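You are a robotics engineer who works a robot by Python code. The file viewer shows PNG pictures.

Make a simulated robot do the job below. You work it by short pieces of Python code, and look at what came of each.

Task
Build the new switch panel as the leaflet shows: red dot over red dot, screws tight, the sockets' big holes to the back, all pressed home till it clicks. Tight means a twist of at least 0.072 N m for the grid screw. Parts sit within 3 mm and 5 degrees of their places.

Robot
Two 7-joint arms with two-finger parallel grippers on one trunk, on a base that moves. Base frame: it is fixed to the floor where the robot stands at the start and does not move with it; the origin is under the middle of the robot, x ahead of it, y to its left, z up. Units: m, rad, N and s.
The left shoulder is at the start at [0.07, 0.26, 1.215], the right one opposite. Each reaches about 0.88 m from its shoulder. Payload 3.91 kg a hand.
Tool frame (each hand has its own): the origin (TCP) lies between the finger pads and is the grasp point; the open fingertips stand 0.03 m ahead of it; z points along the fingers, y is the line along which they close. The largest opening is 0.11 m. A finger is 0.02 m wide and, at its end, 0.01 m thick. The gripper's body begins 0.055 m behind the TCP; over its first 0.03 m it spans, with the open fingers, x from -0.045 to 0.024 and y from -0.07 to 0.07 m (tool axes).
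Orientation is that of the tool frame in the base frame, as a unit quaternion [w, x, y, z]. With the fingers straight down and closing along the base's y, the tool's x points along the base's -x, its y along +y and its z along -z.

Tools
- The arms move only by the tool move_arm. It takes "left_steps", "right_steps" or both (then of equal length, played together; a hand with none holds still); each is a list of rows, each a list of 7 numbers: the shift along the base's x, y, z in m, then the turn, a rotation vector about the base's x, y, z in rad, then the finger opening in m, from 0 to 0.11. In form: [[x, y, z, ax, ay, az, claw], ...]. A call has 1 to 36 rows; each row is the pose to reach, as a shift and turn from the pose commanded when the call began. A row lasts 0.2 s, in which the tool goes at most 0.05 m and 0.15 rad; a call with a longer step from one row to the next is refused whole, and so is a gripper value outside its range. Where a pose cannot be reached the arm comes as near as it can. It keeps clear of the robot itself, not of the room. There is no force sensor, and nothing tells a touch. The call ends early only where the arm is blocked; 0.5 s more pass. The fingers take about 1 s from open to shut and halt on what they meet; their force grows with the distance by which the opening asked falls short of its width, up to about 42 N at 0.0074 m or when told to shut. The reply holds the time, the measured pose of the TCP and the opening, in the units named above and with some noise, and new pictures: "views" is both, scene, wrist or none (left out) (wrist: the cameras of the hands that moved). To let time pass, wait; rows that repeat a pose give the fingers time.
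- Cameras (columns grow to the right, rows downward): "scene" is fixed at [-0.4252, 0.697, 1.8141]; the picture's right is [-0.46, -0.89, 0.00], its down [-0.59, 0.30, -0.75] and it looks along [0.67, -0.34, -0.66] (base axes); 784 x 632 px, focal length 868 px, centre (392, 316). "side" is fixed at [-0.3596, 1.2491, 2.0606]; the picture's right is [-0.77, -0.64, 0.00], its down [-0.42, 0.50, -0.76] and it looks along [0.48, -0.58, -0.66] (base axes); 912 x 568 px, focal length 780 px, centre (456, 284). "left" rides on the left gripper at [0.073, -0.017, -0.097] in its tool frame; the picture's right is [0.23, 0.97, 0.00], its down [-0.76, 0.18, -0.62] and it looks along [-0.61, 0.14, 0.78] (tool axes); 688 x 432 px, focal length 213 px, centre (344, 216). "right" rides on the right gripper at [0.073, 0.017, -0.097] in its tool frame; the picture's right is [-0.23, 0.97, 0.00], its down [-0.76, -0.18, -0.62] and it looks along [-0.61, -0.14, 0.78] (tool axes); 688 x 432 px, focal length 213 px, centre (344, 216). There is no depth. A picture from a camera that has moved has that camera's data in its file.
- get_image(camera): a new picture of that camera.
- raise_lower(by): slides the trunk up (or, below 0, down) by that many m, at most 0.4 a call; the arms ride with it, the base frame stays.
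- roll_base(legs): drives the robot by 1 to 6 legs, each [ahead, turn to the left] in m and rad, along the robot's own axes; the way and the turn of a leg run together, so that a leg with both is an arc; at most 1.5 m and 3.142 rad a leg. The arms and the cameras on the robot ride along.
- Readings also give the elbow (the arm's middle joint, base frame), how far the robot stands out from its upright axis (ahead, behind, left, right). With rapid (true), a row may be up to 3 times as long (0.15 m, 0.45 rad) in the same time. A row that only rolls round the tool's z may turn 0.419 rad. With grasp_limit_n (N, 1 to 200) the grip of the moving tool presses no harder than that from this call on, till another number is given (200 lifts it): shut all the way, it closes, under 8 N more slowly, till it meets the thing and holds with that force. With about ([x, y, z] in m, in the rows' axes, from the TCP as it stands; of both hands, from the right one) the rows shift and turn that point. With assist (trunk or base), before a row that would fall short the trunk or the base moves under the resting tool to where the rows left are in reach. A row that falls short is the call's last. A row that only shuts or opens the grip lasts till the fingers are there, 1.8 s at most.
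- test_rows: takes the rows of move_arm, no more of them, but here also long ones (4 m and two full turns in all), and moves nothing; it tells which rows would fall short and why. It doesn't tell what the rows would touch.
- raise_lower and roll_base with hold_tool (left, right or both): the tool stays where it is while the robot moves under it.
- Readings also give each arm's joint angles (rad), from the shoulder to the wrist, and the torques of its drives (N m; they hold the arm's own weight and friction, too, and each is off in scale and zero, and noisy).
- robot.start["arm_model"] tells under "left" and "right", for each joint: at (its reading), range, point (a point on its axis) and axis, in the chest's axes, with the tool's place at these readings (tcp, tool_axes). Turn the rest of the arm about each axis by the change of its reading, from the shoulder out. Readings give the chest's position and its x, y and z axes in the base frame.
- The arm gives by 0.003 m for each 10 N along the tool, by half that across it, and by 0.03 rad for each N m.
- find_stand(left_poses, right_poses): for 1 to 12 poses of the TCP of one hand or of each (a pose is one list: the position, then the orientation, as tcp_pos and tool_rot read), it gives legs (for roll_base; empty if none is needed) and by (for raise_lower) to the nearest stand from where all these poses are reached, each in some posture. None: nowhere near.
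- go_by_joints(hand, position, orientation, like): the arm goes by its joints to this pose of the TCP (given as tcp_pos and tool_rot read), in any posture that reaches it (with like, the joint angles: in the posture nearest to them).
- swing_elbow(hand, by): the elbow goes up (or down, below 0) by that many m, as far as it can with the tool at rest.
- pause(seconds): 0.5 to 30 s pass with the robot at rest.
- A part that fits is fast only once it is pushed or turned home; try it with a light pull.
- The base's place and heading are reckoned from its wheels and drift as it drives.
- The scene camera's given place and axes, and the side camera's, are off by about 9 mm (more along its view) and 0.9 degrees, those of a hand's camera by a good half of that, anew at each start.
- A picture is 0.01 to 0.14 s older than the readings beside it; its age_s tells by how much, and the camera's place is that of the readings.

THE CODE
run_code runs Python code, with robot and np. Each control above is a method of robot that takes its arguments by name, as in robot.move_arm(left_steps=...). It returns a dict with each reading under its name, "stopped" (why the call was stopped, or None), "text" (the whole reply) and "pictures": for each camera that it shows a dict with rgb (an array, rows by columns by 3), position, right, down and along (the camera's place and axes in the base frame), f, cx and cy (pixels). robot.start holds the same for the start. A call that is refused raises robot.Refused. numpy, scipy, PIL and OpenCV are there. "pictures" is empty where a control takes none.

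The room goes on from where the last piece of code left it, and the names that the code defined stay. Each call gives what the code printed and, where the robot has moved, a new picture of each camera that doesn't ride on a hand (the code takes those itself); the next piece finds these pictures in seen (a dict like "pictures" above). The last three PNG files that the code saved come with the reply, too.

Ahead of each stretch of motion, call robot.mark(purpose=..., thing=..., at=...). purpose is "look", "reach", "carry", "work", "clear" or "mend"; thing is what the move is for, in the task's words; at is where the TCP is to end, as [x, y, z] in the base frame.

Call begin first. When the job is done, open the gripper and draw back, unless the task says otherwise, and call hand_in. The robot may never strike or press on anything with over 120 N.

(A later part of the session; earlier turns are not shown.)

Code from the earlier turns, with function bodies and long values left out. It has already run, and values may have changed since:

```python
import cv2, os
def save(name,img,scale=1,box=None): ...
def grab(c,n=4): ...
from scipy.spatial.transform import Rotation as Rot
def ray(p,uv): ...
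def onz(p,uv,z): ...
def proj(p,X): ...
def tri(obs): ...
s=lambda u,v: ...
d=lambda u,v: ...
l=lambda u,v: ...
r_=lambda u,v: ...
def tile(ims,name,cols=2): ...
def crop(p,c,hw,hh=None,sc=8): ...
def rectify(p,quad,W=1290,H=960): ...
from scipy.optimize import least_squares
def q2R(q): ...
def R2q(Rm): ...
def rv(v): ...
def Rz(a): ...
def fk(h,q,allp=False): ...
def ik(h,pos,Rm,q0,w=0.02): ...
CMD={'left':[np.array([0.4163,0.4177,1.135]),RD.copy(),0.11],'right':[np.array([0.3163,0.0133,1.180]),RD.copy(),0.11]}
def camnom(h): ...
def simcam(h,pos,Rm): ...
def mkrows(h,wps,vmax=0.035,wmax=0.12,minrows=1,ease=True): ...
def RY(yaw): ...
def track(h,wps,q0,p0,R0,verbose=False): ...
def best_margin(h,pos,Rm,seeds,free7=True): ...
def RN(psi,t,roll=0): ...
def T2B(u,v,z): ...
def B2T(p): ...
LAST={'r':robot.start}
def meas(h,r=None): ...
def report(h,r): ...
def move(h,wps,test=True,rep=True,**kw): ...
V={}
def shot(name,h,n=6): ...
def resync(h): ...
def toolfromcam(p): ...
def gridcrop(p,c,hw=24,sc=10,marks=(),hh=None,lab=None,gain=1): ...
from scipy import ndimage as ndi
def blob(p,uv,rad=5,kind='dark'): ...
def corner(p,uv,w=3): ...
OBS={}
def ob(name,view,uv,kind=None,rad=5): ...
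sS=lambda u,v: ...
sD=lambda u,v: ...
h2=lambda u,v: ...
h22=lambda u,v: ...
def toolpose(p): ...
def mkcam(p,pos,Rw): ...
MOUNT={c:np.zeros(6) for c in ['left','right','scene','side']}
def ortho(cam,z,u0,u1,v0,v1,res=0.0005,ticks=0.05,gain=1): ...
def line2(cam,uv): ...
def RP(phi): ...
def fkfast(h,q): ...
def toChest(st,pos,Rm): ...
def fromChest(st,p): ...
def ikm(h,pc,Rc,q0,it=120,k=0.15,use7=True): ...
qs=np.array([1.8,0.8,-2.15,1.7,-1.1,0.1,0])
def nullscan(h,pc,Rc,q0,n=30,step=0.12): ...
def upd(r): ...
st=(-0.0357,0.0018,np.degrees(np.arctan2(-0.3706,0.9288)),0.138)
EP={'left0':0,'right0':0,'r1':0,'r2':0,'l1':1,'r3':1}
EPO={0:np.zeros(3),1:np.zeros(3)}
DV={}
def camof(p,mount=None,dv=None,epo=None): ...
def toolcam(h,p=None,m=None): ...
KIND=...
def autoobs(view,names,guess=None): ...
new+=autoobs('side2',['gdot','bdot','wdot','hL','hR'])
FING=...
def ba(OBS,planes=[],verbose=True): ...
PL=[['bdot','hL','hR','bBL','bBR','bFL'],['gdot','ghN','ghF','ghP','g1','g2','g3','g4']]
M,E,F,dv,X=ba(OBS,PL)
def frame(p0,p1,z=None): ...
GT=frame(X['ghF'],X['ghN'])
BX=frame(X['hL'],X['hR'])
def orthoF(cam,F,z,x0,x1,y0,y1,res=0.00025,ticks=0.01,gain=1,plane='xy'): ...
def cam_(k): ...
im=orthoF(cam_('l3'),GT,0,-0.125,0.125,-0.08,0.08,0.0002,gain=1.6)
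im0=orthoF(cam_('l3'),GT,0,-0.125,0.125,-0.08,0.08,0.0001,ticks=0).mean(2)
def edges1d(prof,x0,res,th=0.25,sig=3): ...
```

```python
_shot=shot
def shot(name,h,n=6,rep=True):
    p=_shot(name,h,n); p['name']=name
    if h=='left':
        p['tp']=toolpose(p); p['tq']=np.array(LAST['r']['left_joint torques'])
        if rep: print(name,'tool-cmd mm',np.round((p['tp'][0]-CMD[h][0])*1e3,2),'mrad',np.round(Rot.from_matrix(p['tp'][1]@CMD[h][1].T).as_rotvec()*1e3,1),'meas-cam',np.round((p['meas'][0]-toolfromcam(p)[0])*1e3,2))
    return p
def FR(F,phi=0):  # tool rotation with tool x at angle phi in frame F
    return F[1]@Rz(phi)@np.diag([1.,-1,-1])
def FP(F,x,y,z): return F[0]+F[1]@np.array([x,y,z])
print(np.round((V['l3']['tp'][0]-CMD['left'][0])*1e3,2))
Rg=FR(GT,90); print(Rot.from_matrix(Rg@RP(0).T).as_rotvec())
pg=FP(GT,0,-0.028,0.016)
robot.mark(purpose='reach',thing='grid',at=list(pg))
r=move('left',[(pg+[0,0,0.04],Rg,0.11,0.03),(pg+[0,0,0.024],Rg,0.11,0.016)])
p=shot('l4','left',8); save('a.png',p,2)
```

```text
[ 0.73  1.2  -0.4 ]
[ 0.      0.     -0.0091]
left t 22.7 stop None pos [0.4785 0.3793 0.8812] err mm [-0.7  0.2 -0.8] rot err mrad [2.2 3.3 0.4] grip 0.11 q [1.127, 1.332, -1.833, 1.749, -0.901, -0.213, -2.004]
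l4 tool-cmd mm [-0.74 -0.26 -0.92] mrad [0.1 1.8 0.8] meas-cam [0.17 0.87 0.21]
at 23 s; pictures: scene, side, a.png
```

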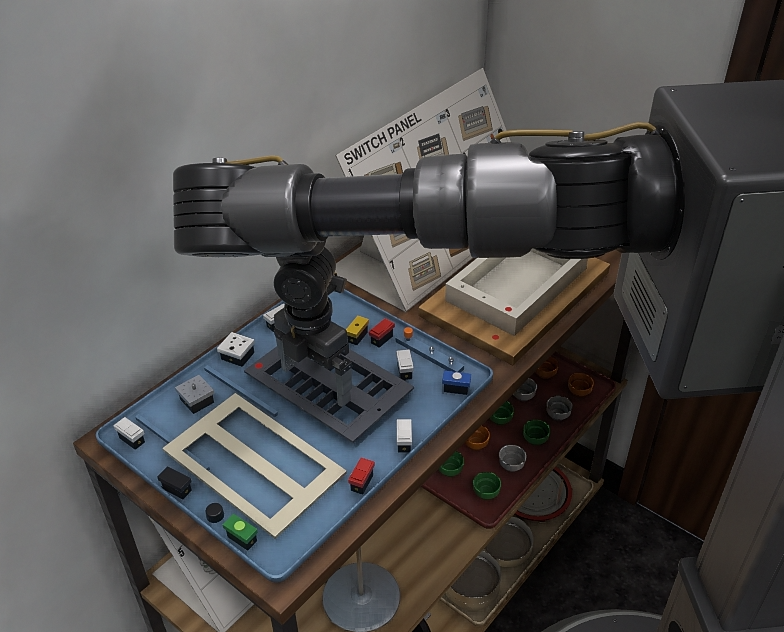

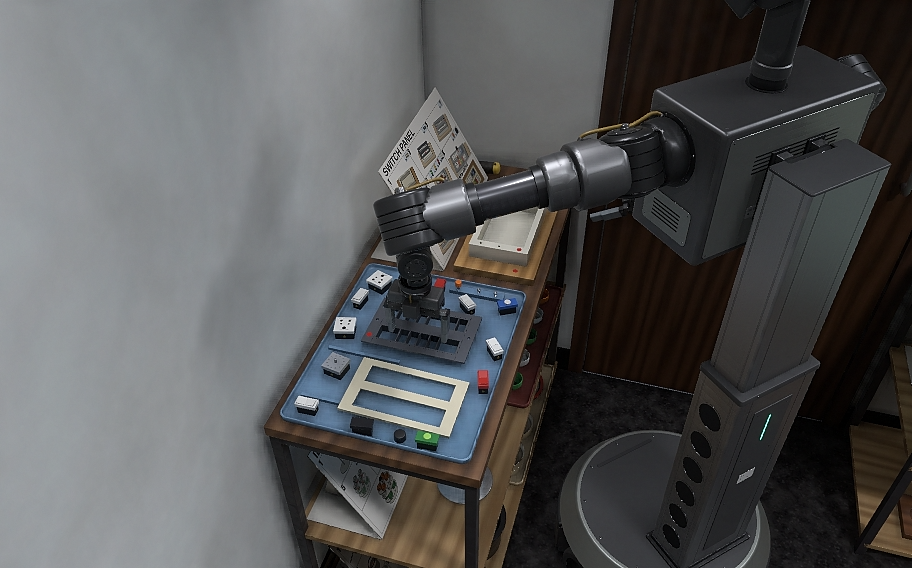

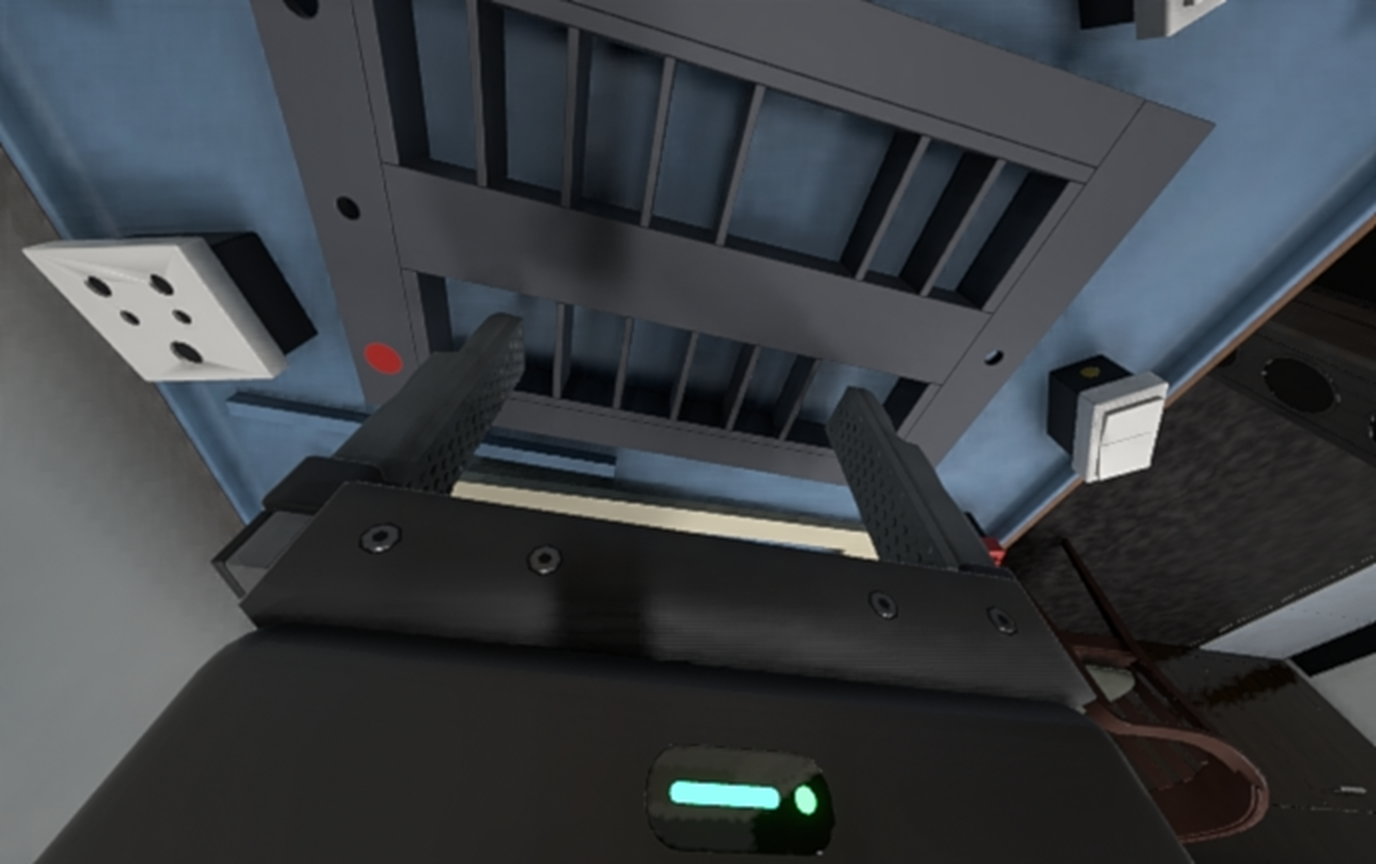

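```python
def boxseg(lo,hi,faces=None):
    lo=np.array(lo,float);hi=np.array(hi,float);c=lambda i,j,k:np.array([(lo,hi)[i][0],(lo,hi)[j][1],(lo,hi)[k][2]]);S_=[]
    for k in((1,) if faces=='top' else (0,) if faces=='bot' else (0,1) if faces!='vert' else ()):
        S_+=[(c(0,0,k),c(1,0,k)),(c(1,0,k),c(1,1,k)),(c(1,1,k),c(0,1,k)),(c(0,1,k),c(0,0,k))]
    if faces in(None,'vert'): S_+=[(c(i,j,0),c(i,j,1)) for i in(0,1) for j in(0,1)]
    return S_
def circ(c,r,n=12):
    a=np.linspace(0,2*np.pi,n+1);rr=r*(1+0.5*(1/np.cos(np.pi/n)-1));P_=np.array(c)+rr*np.stack([np.cos(a),np.sin(a),0*a],1)
    return [(P_[i],P_[i+1]) for i in range(n)]
def handboxes(tool,g):
    a,Ra=tool;B=[]
    for s_ in(-1,1):
        for (z0,z1,t,w) in[(-0.002,0.0315,0.012,0.0115),(-0.06,0.004,0.021,0.013)]:
            y=sorted([s_*(g/2-0.0008),s_*(g/2+t)]);B.append(((a,Ra),(-w,y[0],z0),(w,y[1],z1)))
    B.append(((a,Ra),(-0.045,-0.075,-0.2),(0.027,0.075,-0.052)))
    return B
def occluded(o,P_,boxes,eps=3e-4):
    occ=np.zeros(len(P_),bool)
    for (F,lo,hi) in boxes:
        ol=F[1].T@(o-F[0]); Pl=(P_-F[0])@F[1]; d=Pl-ol; d[np.abs(d)<1e-12]=1e-12
        lo=np.array(lo)+eps*.3;hi=np.array(hi)-eps*.3
        t0=(lo-ol)/d;t1=(hi-ol)/d;tn=np.minimum(t0,t1).max(1);tf=np.maximum(t0,t1).min(1)
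        occ|=(tn<tf)&(tf>0)&(tn<1-eps/np.linalg.norm(d,axis=1))
    return occ
def samples(segs,step=0.002,margin=0.0012):
    P_=[];T_=[];I=[]
    for i,(a,b) in enumerate(segs):
        L_=np.linalg.norm(b-a); t=(b-a)/L_
        ss=[L_/2] if L_<2*margin+step else np.linspace(margin,L_-margin,int((L_-2*margin)/step)+1)
        for s_ in ss: P_.append(a+t*s_);T_.append(t);I.append(i)
    return np.array(P_),np.array(T_),np.array(I)
def findedges(cam,Pw,Tw,rng,minG=2.0):
    uv=proj(cam,Pw); t=proj(cam,Pw+Tw*1e-4)-uv; t/=np.linalg.norm(t,axis=1)[:,None]+1e-12; n=np.stack([-t[:,1],t[:,0]],1)
    ds=np.arange(-rng-2,rng+2.01,0.25); img=cam['rgb'].astype(np.float32); prof=0
    for k in(-1,0,1):
        xy=(uv[:,None]+n[:,None]*ds[None,:,None]+t[:,None]*k*0.8-.5).astype(np.float32)
        prof=prof+cv2.remap(img,xy[...,0],xy[...,1],cv2.INTER_CUBIC,borderMode=cv2.BORDER_REPLICATE)/3
    g=np.linalg.norm(ndi.gaussian_filter1d(prof,2.0,axis=1,order=1),axis=2)*4/np.sqrt(3)
    ismax=np.zeros_like(g,bool);ismax[:,1:-1]=(g[:,1:-1]>g[:,:-2])&(g[:,1:-1]>=g[:,2:]);ismax&=np.abs(ds)<=rng
    sc=np.where(ismax,np.sqrt(g)*np.exp(-0.5*(ds/(rng*0.8))**2),0); j=np.clip(sc.argmax(1),1,len(ds)-2); i=np.arange(len(j))
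    den=g[i,j-1]-2*g[i,j]+g[i,j+1]; off=np.where(den<-1e-9,0.5*(g[i,j-1]-g[i,j+1])/np.minimum(den,-1e-9),0)
    H,W=img.shape[:2]
    ok=(sc.max(1)>0)&(g[i,j]>minG)&(uv[:,0]>3)&(uv[:,0]<W-3)&(uv[:,1]>3)&(uv[:,1]<H-3)&((Pw-cam['position'])@cam['along']>0)
    return uv+n*(ds[j]+off*.25)[:,None],n,ok,g[i,j]
def applyd(F,d): return (F[0]+F[1]@d[:3],F[1]@rv(d[3:6]))
def fit(cams,model,F0,sig,rngs=(4,3,2,1.5,1.2),extra=(),par0=(),parsig=(),step=0.002,show=None,sc=4,verbose=True,minG=2.0,gain=1.3):
    """model(par)->(segs,boxes). sig: prior sd of 6 dof (object axes). cams: list of cam dicts (with 'occ' boxes)"""
    sig=np.r_[sig,parsig].astype(float); par0=np.array(par0,float); x=np.zeros(len(sig))
    segs0,_=model(par0); P0_,T0_,I=samples(segs0,step)
    A0=np.array([s_[0] for s_ in segs0]);B0=np.array([s_[1] for s_ in segs0]); fr=np.linalg.norm(P0_-A0[I],axis=1)/np.linalg.norm(B0-A0,axis=1)[I]
    def pts(x):
        F=applyd(F0,x); segs,bx=model(par0+x[6:]); A=np.array([s_[0] for s_ in segs])[I];B=np.array([s_[1] for s_ in segs])[I]
        return (A+(B-A)*fr[:,None])@F[1].T+F[0],T0_@F[1].T,[(F,lo,hi) for lo,hi in bx],F
    for rng in rngs:
        Pw,Tw,bx,F=pts(x); ms=[]
        for c in cams:
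            vis=~occluded(c['position'],Pw,bx+list(c.get('occ',[]))+list(extra)); e,n,ok,g=findedges(c,Pw,Tw,rng,minG); ok&=vis
            ms.append((c,e[ok],n[ok],ok,np.clip(g[ok]/8,0.3,1),vis))
        def f(x):
            Pw=pts(x)[0]
            r=np.concatenate([((proj(c,Pw[ok])-e)*n).sum(1)*w/0.3 for c,e,n,ok,w,vis in ms]); s_=max(rng/2,0.7)*1.0
            r=np.sign(r)*s_*np.sqrt(np.log1p((r/s_)**2))
            return np.r_[r*0.5,x/sig]
        res=least_squares(f,x,x_scale=np.minimum(sig,1e-3),diff_step=None,jac='2-point',max_nfev=25); x=res.x
    Pw,Tw,bx,F=pts(x); sd=np.sqrt(np.diag(np.linalg.inv(res.jac.T@res.jac)))
    rr=[((proj(c,Pw[ok])-e)*n).sum(1) for c,e,n,ok,w,vis in ms]
    if verbose: print('fit d',np.round(x[:6]*1e3,2),'sd',np.round(sd[:6]*1e3,2),('par '+str(np.round((par0+x[6:])*1e3,2))) if len(par0) else '','n',[(len(r),int(m[5].sum())) for r,m in zip(rr,ms)],'mad',[round(float(np.median(np.abs(r))),2) if len(r) else None for r in rr])
    out=dict(F=F,par=par0+x[6:],x=x,sd=sd,ims=[])
    for c,e,n,ok,w,vis in ms:
        uv=proj(c,Pw); H,W=c['rgb'].shape[:2]; u_=uv[vis&(uv[:,0]>0)&(uv[:,0]<W)&(uv[:,1]>0)&(uv[:,1]<H)]
        if len(u_)==0: continue
        x0,y0=np.maximum(u_.min(0)-14,0).astype(int);x1,y1=np.minimum(u_.max(0)+14,[W,H]).astype(int)
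        s_=int(max(1,min(sc,1400//(x1-x0)))); im=cv2.resize(c['rgb'][y0:y1,x0:x1],None,fx=s_,fy=s_,interpolation=cv2.INTER_CUBIC)
        im=(255*(im/255.)**(1/gain)).astype(np.uint8)
        for q in u_: cv2.circle(im,(int((q[0]-x0)*s_),int((q[1]-y0)*s_)),1,(0,255,0),-1)
        out['ims'].append(im)
    if show: tile(out['ims'],show,1 if out['ims'][0].shape[1]>700 else 2)
    return out
def C(k,occ=True):
    c=cam_(k); p=V[k]
    if p['cam'] in('left','right') and occ: c['occ']=handboxes(c['tool'],p['grip'])
    return c
PT=0.0228; RY_=0.0339
BACK=[(-4,-3),(-3,-2),(-2,-1),(-1,0),(0,2),(2,3),(3,4)]; FRONT=[(-4,-2),(-2,-1),(-1,0),(0,1),(1,2),(2,4)]
def gridmodel(par=(),back=BACK,front=FRONT,holes=True):
    segs=boxseg((-.1174,-.0725,0),(.1174,.0725,0),'top')
    for row,yc in((back,RY_),(front,-RY_)):
        for a,b in row: segs+=boxseg((a*PT+.0011,yc-.0195,0),(b*PT-.0011,yc+.0195,0),'top')
    segs+=circ((-.1068,-.0499,0),.0060)+circ((-.1068,.045,0),.004)
    if holes: segs+=circ((-.1068,0,0),.0029)+circ((.1068,0,0),.0029)
    return segs,[]
o3=fit([C('l3')],gridmodel,GT,[.003,.003,.003,.01,.01,.01],rngs=(2,1.5,1.2,1))
o4=fit([C('l4')],gridmodel,GT,[.003,.003,.003,.01,.01,.01],rngs=(2,1.5,1.2,1),show='a.png',sc=3)
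def rel(F,G): return G[1].T@(F[0]-G[0])*1e3,Rot.from_matrix(G[1].T@F[1]).as_rotvec()*1e3
print('tool in grid',o4['F'][1].T@(C('l4')['tool'][0]-o4['F'][0])*1e3)
```

```text
fit d [-0.25  0.   -0.05  1.96 -0.4   0.53] sd [0.04 0.04 0.09 1.89 1.27 0.48]  n [(1181, 1246)] mad [0.13]
fit d [ 0.64 -0.73 -0.71  3.31  1.26  1.13] sd [0.03 0.02 0.04 0.96 0.57 0.34]  n [(1014, 1131)] mad [0.15]
tool in grid [  0.0592 -27.1907  39.8833]
at 23 s; pictures: a.png
```

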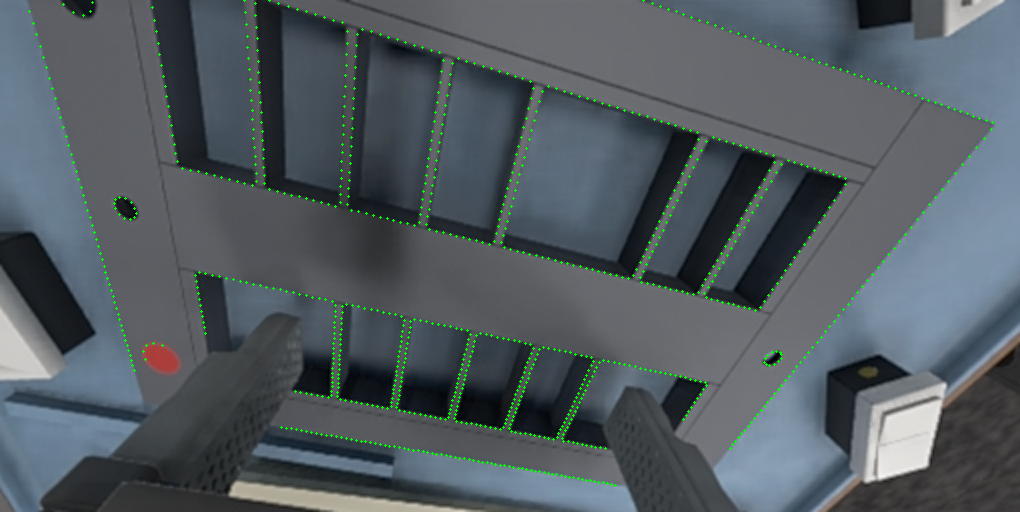

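```python
pg2=CMD['left'][0]+[0,0,-0.024]+GT[1]@np.array([0,-0.0005,0])
r=move('left',[(pg2,Rg,0.11,0.012)])
r=move('left',[(pg2,Rg,0.0)])
shot('l5','left',6)
pc,Rc=toChest(st,FP(BX,0,-0.028,0.06),FR(BX,90)); print(ikm('left',pc,Rc,np.r_[qs[:6],0])[:2])
robot.mark(purpose='carry',thing='grid',at=list(FP(BX,0,-0.028,0.02)))
r=move('left',[(pg2+[0,0,0.012],Rg,0.0,0.012),(pg2+[0,0,0.065],Rg,0.0,0.028)])
shot('l6','left',6)
def held(k,model,Fh,sig=[.002,.002,.002,.02,.02,.02],**kw):
    c=C(k); a,Ra=c['tool']; o=fit([c],model,(a+Ra@Fh[0],Ra@Fh[1]),sig,**kw); F=o['F']
    o['H']=(Ra.T@(F[0]-a),Ra.T@F[1]); return o
HG=(Rg.T@(GT[0]-pg2),Rg.T@GT[1])
for k in['l5','l6']:
    o=held(k,gridmodel,HG,rngs=(3,2,1.2,1),show='a.png',sc=3); print(o['H'][0]*1e3,rel(o['H'],HG))
```

```text
left t 23.8 stop None pos [0.478  0.379  0.8577] err mm [-1.  -0.6 -0.3] rot err mrad [2.2 3.3 0.4] grip 0.11 q [1.073, 1.295, -1.847, 1.689, -0.833, -0.211, -2.028]
left t 24.9 stop None pos [0.4786 0.3791 0.8559] err mm [-0.4 -0.5 -2.1] rot err mrad [2.2 3.3 0.4] grip 0.0938 q [1.072, 1.295, -1.845, 1.688, -0.831, -0.209, -2.03]
l5 tool-cmd mm [ 0.25 -0.18 -1.57] mrad [-0.1  2.1 -1.1] meas-cam [-1.23 -0.61 -1.09]
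(array([ 1.5375,  0.2645, -2.0865,  1.4864, -1.0455,  0.0104,  0.4427]), np.float64(0.4205555916030075))
left t 26.1 stop None pos [0.4779 0.3799 0.9219] err mm [-1.1  0.3 -1.1] rot err mrad [2.2 3.3 0.4] grip 0.0938 q [1.19, 1.395, -1.768, 1.836, -1.033, -0.206, -1.967]
l6 tool-cmd mm [-1.13  0.01 -0.58] mrad [1.2 4.  1.8] meas-cam [ 0.14  0.61 -1.05]
fit d [ 0.26 -0.23  0.63  3.04  2.89 -0.87] sd [0.03 0.02 0.03 0.77 0.43 0.29]  n [(963, 1107)] mad [0.16]
[28.2662  0.2552 15.3715] (array([ 0.2552, -0.2338,  0.6285]), array([ 3.0435,  2.8878, -0.8721]))
fit d [ 0.22 -0.23  0.64  4.25  1.92 -0.84] sd [0.03 0.02 0.03 0.79 0.46 0.31]  n [(961, 1107)] mad [0.17]
[28.2743  0.2196 15.3617] (array([ 0.2196, -0.2257,  0.6383]), array([ 4.2532,  1.9213, -0.8414]))
at 26 s; pictures: scene, side, a.png
```

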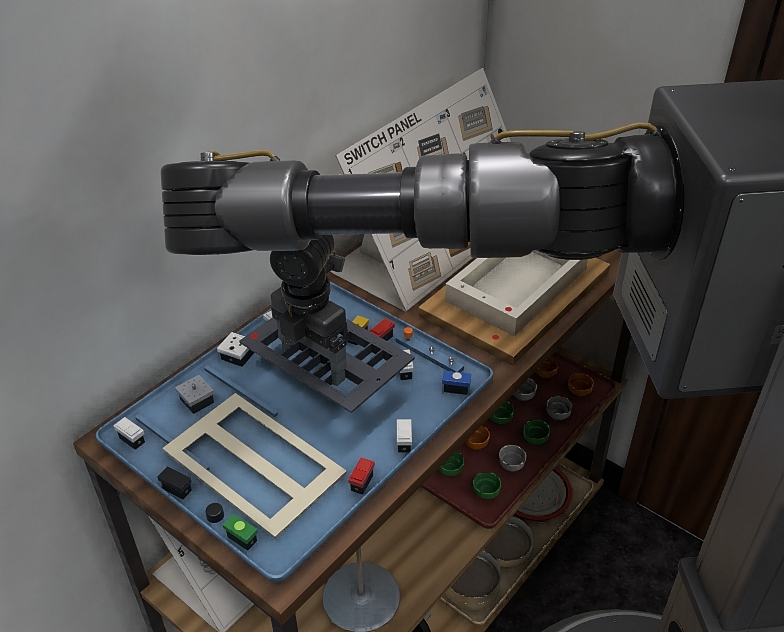

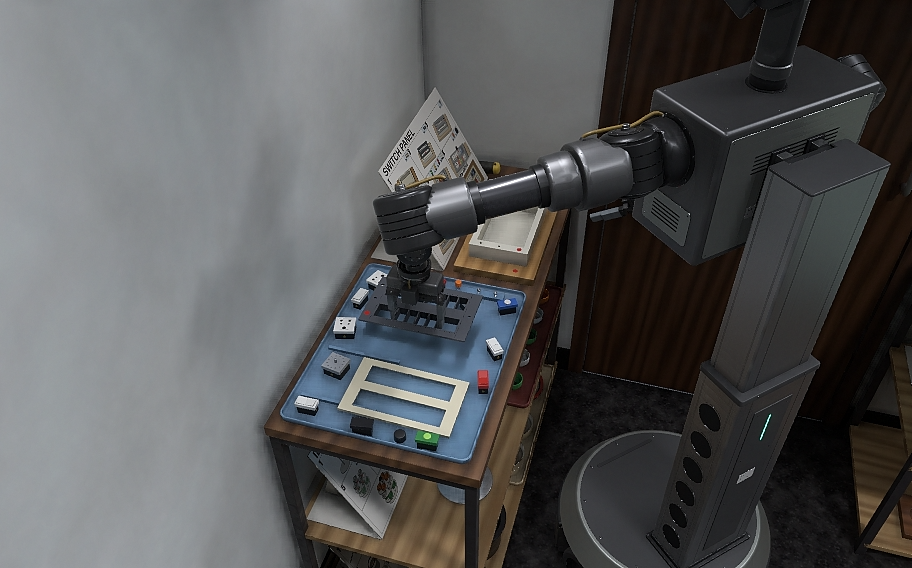

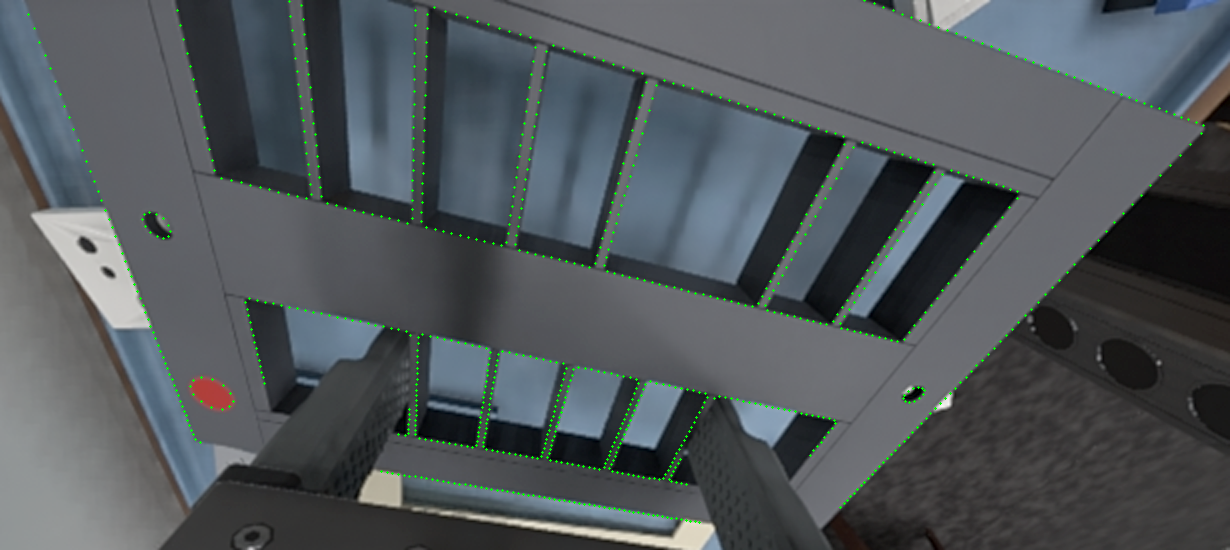

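```python
HG=o['H']
def toolfor(F,H):  # tool pose that puts a held thing (H in tool) at frame F
    Ra=F[1]@H[1].T; return F[0]-Ra@H[0],Ra
def shiftF(F,x=0,y=0,z=0,a=0): return (FP(F,x,y,z),F[1]@Rz(a))
def spline(h,wps,vmax=0.036,wmax=0.13,ease=True):
    """smooth path through waypoints -> dense waypoint list"""
    from scipy.interpolate import PchipInterpolator
    P_=[CMD[h][0]]+[np.array(w[0],float) for w in wps]; Rs=[CMD[h][1]]+[w[1] for w in wps]; G=[CMD[h][2]]+[w[2] for w in wps]
    dR=[Rot.from_matrix(Rs[i+1]@Rs[i].T).as_rotvec() for i in range(len(wps))]
    T=np.r_[0,np.cumsum([max(np.linalg.norm(P_[i+1]-P_[i])/(wps[i][3] if len(wps[i])>3 else vmax),np.linalg.norm(dR[i])/wmax,0.5) for i in range(len(wps))])]
    sp=PchipInterpolator(T,np.array(P_)); n=int(np.ceil(T[-1])); out=[]
    for t in np.linspace(0,T[-1],n+1)[1:]:
        i=min(np.searchsorted(T,t,side='left')-1,len(wps)-1); f=(t-T[i])/(T[i+1]-T[i])
        out.append((sp(t),rv(dR[i]*f)@Rs[i],G[i]+(G[i+1]-G[i])*f))
    return out
def flow(wps,h='left',vmax=0.036,wmax=0.13,**kw):
    return move(h,spline(h,wps,vmax,wmax),vmax=0.0495,wmax=0.149,**kw)
pa,Ra=toolfor(shiftF(BX,-0.11,0,0.045),HG)
wps=[(T2B(-0.07,0.50,0.94),RP(55),0.0),(pa,Ra,0.0)]
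for w in spline('left',wps):
    cs=np.array([B2T(w[0]+w[1]@(HG[0]+HG[1]@np.array([x,y,-0.018]))) for x in(-.118,.118) for y in(-.073,.073)])
    print(np.round(cs[:,:2].ravel(),2),round(cs[:,2].min(),3))
r=flow(wps)
shot('l7','left',8); shot('r5','right',8); save('a.png',V['l7'],2); save('b.png',V['r5'],3,(100,0,500,220))
```

```text
[-0.21  0.69 -0.07  0.71 -0.19  0.45 -0.04  0.47] 0.892
[-0.22  0.67 -0.08  0.7  -0.17  0.44 -0.02  0.47] 0.895
[-0.23  0.64 -0.09  0.7  -0.14  0.42 -0.01  0.48] 0.898
[-0.23  0.62 -0.1   0.69 -0.11  0.41  0.01  0.48] 0.9
[-0.22  0.6  -0.1   0.68 -0.08  0.4   0.03  0.49] 0.903
[-0.21  0.57 -0.11  0.67 -0.05  0.4   0.05  0.5 ] 0.904
[-0.2   0.55 -0.11  0.66 -0.02  0.4   0.07  0.51] 0.906
[-0.19  0.52 -0.11  0.65  0.01  0.4   0.09  0.52] 0.906
[-0.16  0.5  -0.1   0.63  0.05  0.39  0.11  0.52] 0.907
[-0.14  0.48 -0.08  0.62  0.08  0.4   0.14  0.53] 0.908
[-0.1   0.47 -0.06  0.61  0.13  0.4   0.17  0.54] 0.908
[-0.06  0.45 -0.03  0.59  0.17  0.4   0.2   0.54] 0.909
[-0.02  0.43 -0.    0.58  0.22  0.41  0.23  0.55] 0.909
[0.03 0.41 0.03 0.56 0.27 0.41 0.27 0.56] 0.909
left t 29.3 stop None pos [0.4783 0.0447 0.9417] err mm [-0.7 -2.1 -0.8] rot err mrad [-0.9 -2.  -0.8] grip 0.0938 q [1.391, 0.583, -1.847, 1.845, -1.241, -0.246, 0.45]
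l7 tool-cmd mm [-0.16 -1.5  -0.85] mrad [ 0.4 -4.7 -0.4] meas-cam [-0.99 -1.16  0.06]
at 29 s; pictures: scene, side, a.png, b.png
```

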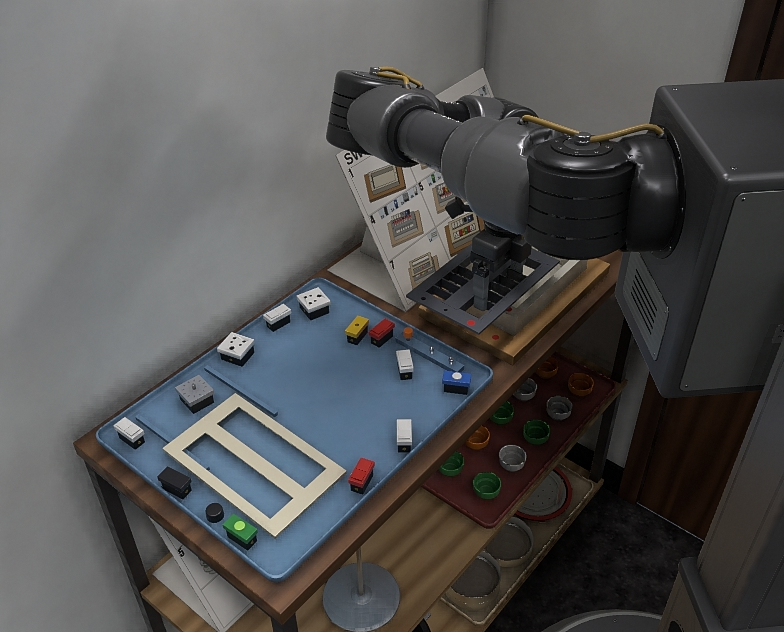

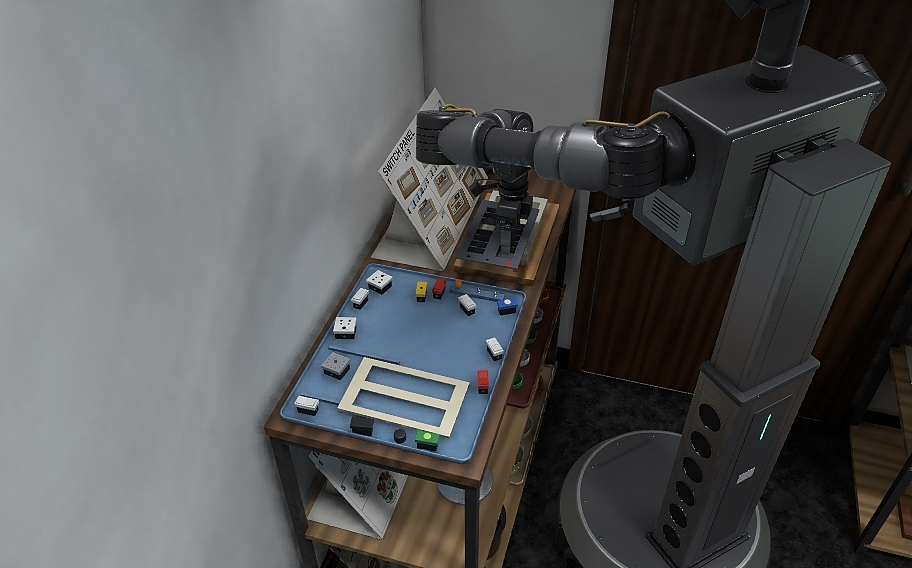

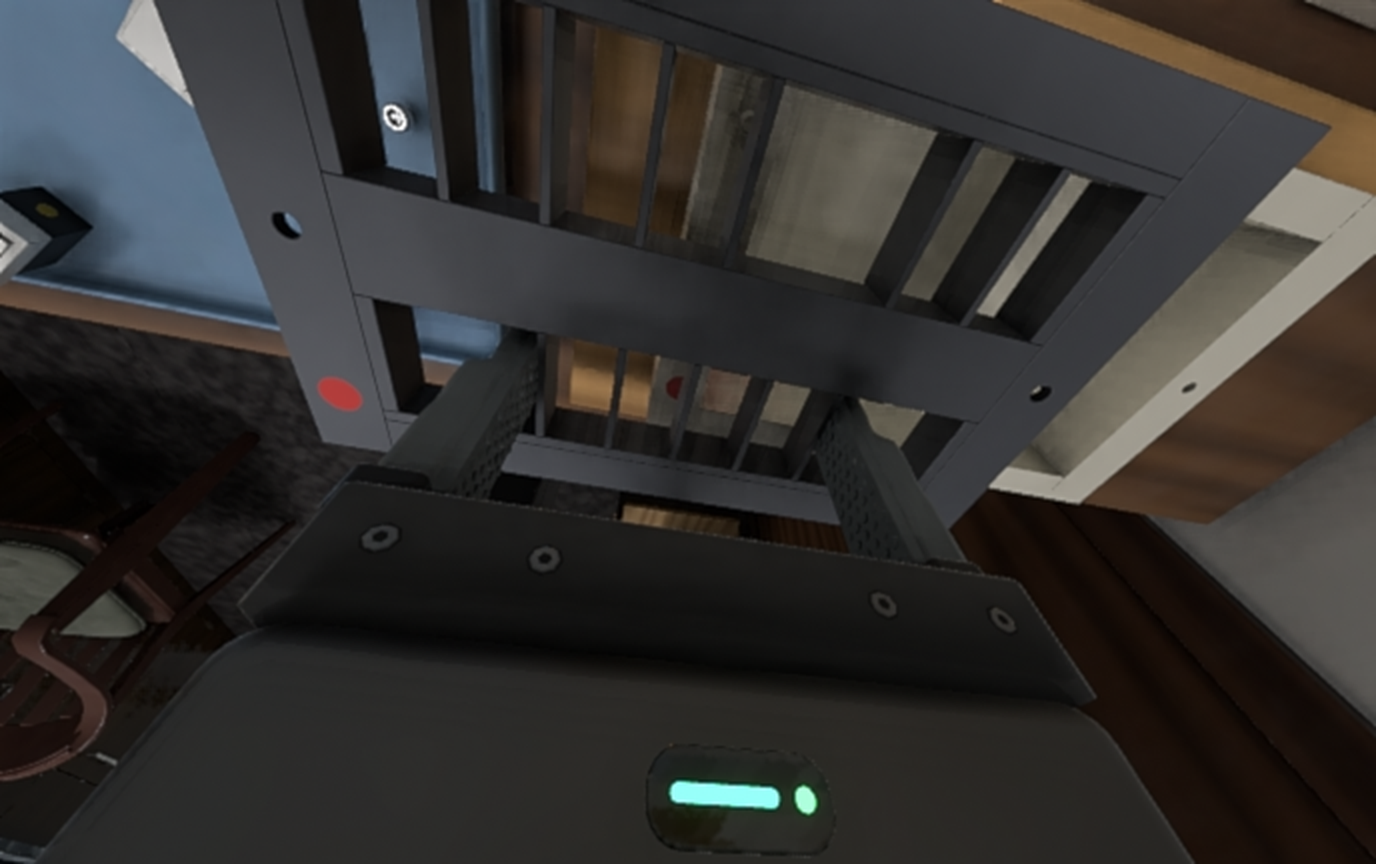

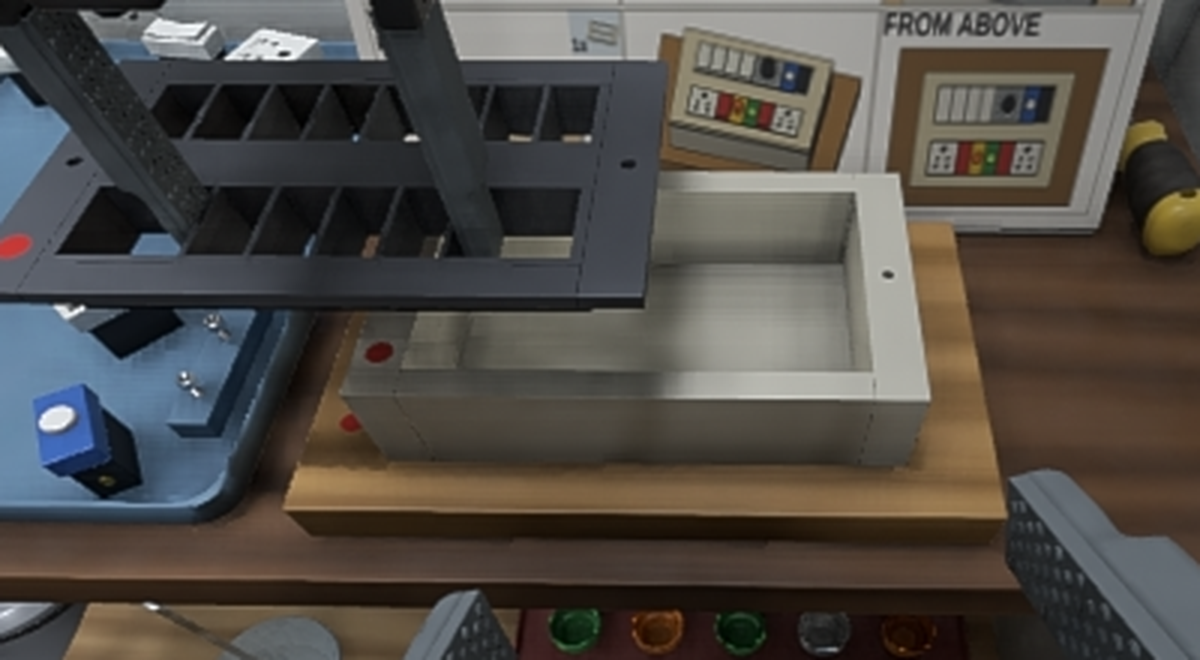

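```python
def boxmodel(par=(0.1174,0.0727,0.096,0.0585)):
    a,b,c,d=par if len(par) else (0.1174,0.0727,0.096,0.0585)
    segs=boxseg((-a,-b,0),(a,b,0),'top')+boxseg((-c,-d,0),(c,d,0),'top')+circ((-.1068,-.0499,0),.006)+circ((-.1068,0,0),.0026)+circ((.1068,0,0),.0026)
    return segs,[]
BP=(0.1174,0.0727,0.096,0.0585)
ob_=fit([C('r1'),C('r4')],boxmodel,BX,[.001,.001,.0003,.001,.001,.005],rngs=(2,1.5,1),par0=BP,parsig=[.001]*4); BP=ob_['par']
bm=lambda par=(): boxmodel(BP)
def gridboxes(F):
    B=[(F,(-.118,-.073,-.004),(-.09,.073,0)),(F,(.09,-.073,-.004),(.118,.073,0)),(F,(-.118,-.073,-.004),(.118,-.053,0)),(F,(-.118,.053,-.004),(.118,.073,0)),(F,(-.096,-.015,-.018),(.096,.015,0)),
       (F,(-.096,-.058,-.018),(.096,-.0525,0)),(F,(-.096,.0525,-.018),(.096,.058,0))]
    for row,yc in((BACK,RY_),(FRONT,-RY_)):
        for a in sorted({k for ab in row for k in ab}): B.append((F,(a*PT-.002-(.003 if a==-4 else 0),yc-.02,-.018),(a*PT+.002+(.003 if a==4 else 0),yc+.02,0)))
    return B
def CR(k,kl):
    c=C(k); c['occ']=c['occ']+handboxes(C(kl)['tool'],V[kl]['grip']); return c
obr=fit([C('r4')],bm,BX,[.002,.002,.002,.002,.002,.005],rngs=(2,1.5,1)); BXr=obr['F']
ol=held('l7',gridmodel,HG,rngs=(2,1.2,1)); print('in hand',rel(ol['H'],HG))
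obl=fit([C('l7')],bm,BX,[.002,.002,.001,.002,.002,.004],rngs=(3,2,1.2,1),extra=gridboxes(ol['F']),show='a.png',sc=3)
ogr=fit([CR('r5','l7')],gridmodel,ol['F'],[.002,.002,.002,.005,.005,.005],rngs=(2,1.5,1),show='b.png',sc=5)
obr5=fit([CR('r5','l7')],bm,BX,[.002,.002,.002,.002,.002,.005],rngs=(2,1.5,1),extra=gridboxes(ol['F']))
print('left: grid in box',rel(ol['F'],obl['F'])); print('right',rel(ogr['F'],obr5['F']),rel(ogr['F'],BXr)); print('readings',rel(ol['F'],BX))
```

```text
fit d [ 0.09  0.04 -0.04 -0.21  0.19  0.12] sd [0.05 0.05 0.08 0.71 0.65 0.49] par [117.77  72.98  96.08  58.37] n [(700, 700), (696, 720)] mad [0.11, 0.13]
fit d [ 0.08  0.14 -0.13 -0.84 -0.39 -0.36] sd [0.08 0.15 0.1  0.8  1.1  1.21]  n [(695, 720)] mad [0.11]
fit d [-0.01 -0.06  0.09 -2.37  1.53  0.34] sd [0.03 0.03 0.03 0.86 0.56 0.32]  n [(963, 1107)] mad [0.23]
in hand (array([-0.0065, -0.063 ,  0.0878]), array([-2.3733,  1.5263,  0.3412]))
fit d [-0.46 -1.68  0.35 -0.06 -2.49 -1.56] sd [0.09 0.12 0.17 1.28 1.33 1.29]  n [(298, 321)] mad [0.12]
fit d [ 1.64  0.38 -0.07 -4.4   0.08 -0.57] sd [0.13 0.22 0.13 0.67 0.7  1.1 ]  n [(1006, 1021)] mad [0.15]
fit d [ 0.23  0.14 -0.03 -0.94  0.69  0.04] sd [0.09 0.21 0.15 1.15 1.47 1.56]  n [(507, 512)] mad [0.16]
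left: grid in box (array([-108.0853,    0.7904,   44.2796]), array([2.1707, 2.5266, 1.5341]))
right (array([-107.2746,   -0.5153,   44.2481]), array([-1.3495, -0.582 , -0.6319])) (array([-107.0826,   -0.5568,   44.4664]), array([-1.4481,  0.4966, -0.2261]))
readings (array([-108.6545,   -0.7226,   44.3649]), array([ 2.1101,  0.0353, -0.0216]))
at 29 s; pictures: a.png, b.png
```

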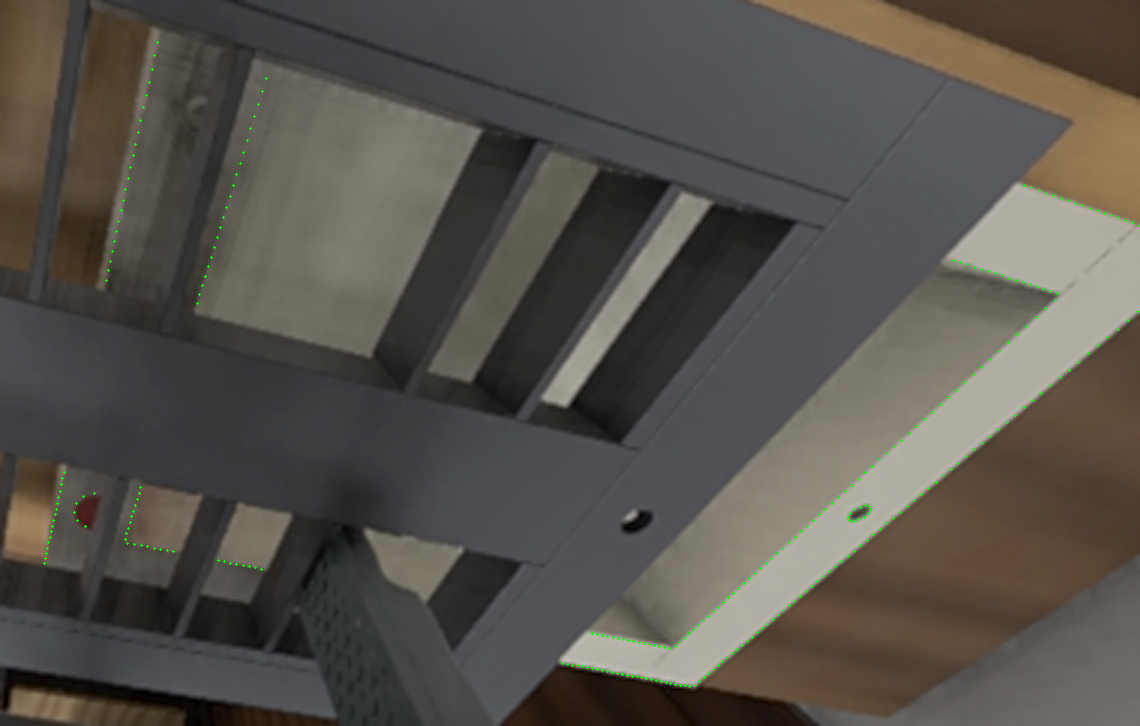

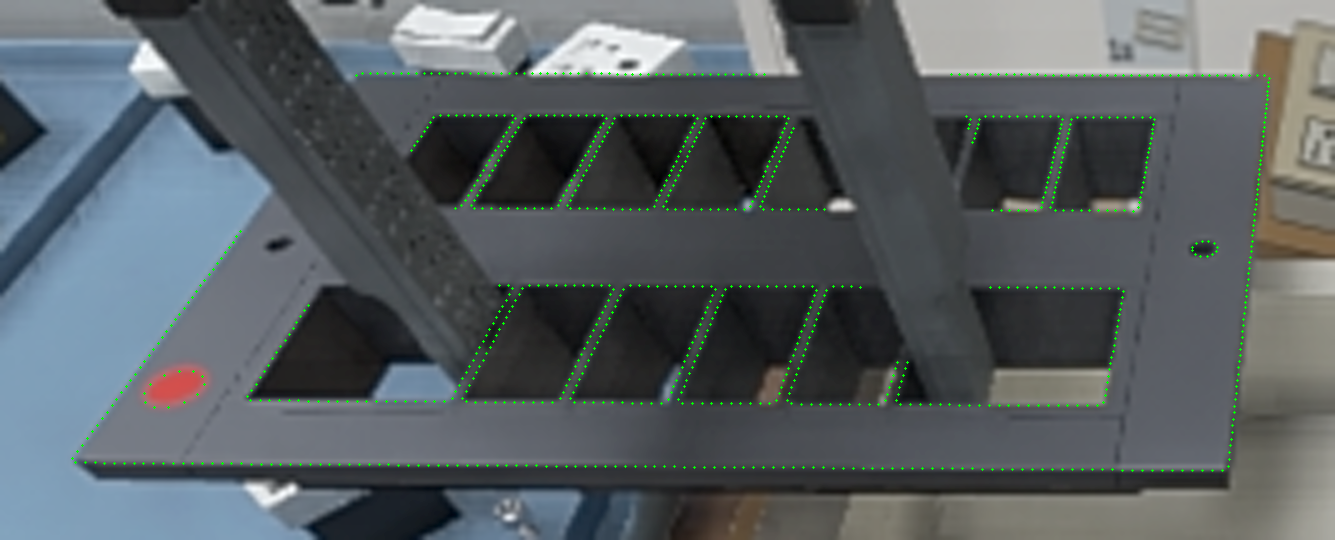

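```python
pa,Ra=toolfor(shiftF(BX,-0.0015,0,0.0228),HG)
r=flow([(pa+[0,0,0.018]+BX[1]@np.array([-0.01,0,0]),Ra,0.0,0.035),(pa,Ra,0.0,0.01)])
shot('l8','left',8); shot('r6','right',8)
ol=held('l8',gridmodel,HG,rngs=(2,1.2,1))
ogr=fit([CR('r6','l8')],gridmodel,ol['F'],[.002,.002,.002,.005,.005,.005],rngs=(2,1.5,1),show='b.png',sc=5)
print('right',rel(ogr['F'],BXr)); print('readings',rel(ol['F'],BX))
save('a.png',V['l8'],2); save('c.png',V['r6'],5,(190,20,450,180))
```

```text
left t 30.8 stop None pos [ 0.524  -0.0513  0.9199] err mm [ 2.7  1.8 -0.4] rot err mrad [-3.3 -0.4 -2.8] grip 0.0938 q [1.367, 0.316, -1.834, 1.407, -1.211, -0.136, 0.3]
l8 tool-cmd mm [ 2.52  1.7  -0.86] mrad [-2.  -0.2 -2.2] meas-cam [0.43 0.26 0.88]
fit d [-0.09 -0.14  0.08 -1.77  0.31  1.17] sd [0.03 0.03 0.03 0.82 0.51 0.35]  n [(939, 1107)] mad [0.23]
fit d [-0.6  -0.67  1.   -1.73  1.07 -0.64] sd [0.06 0.16 0.1  1.04 1.01 1.19]  n [(881, 928)] mad [0.14]
right (array([-2.7592,  2.0062, 23.1309]), array([-3.2747, -0.1541, -1.2935]))
readings (array([-2.0772,  2.8311, 22.002 ]), array([-2.3831, -1.6121, -1.0143]))
at 31 s; pictures: scene, side, b.png, a.png, c.png
```

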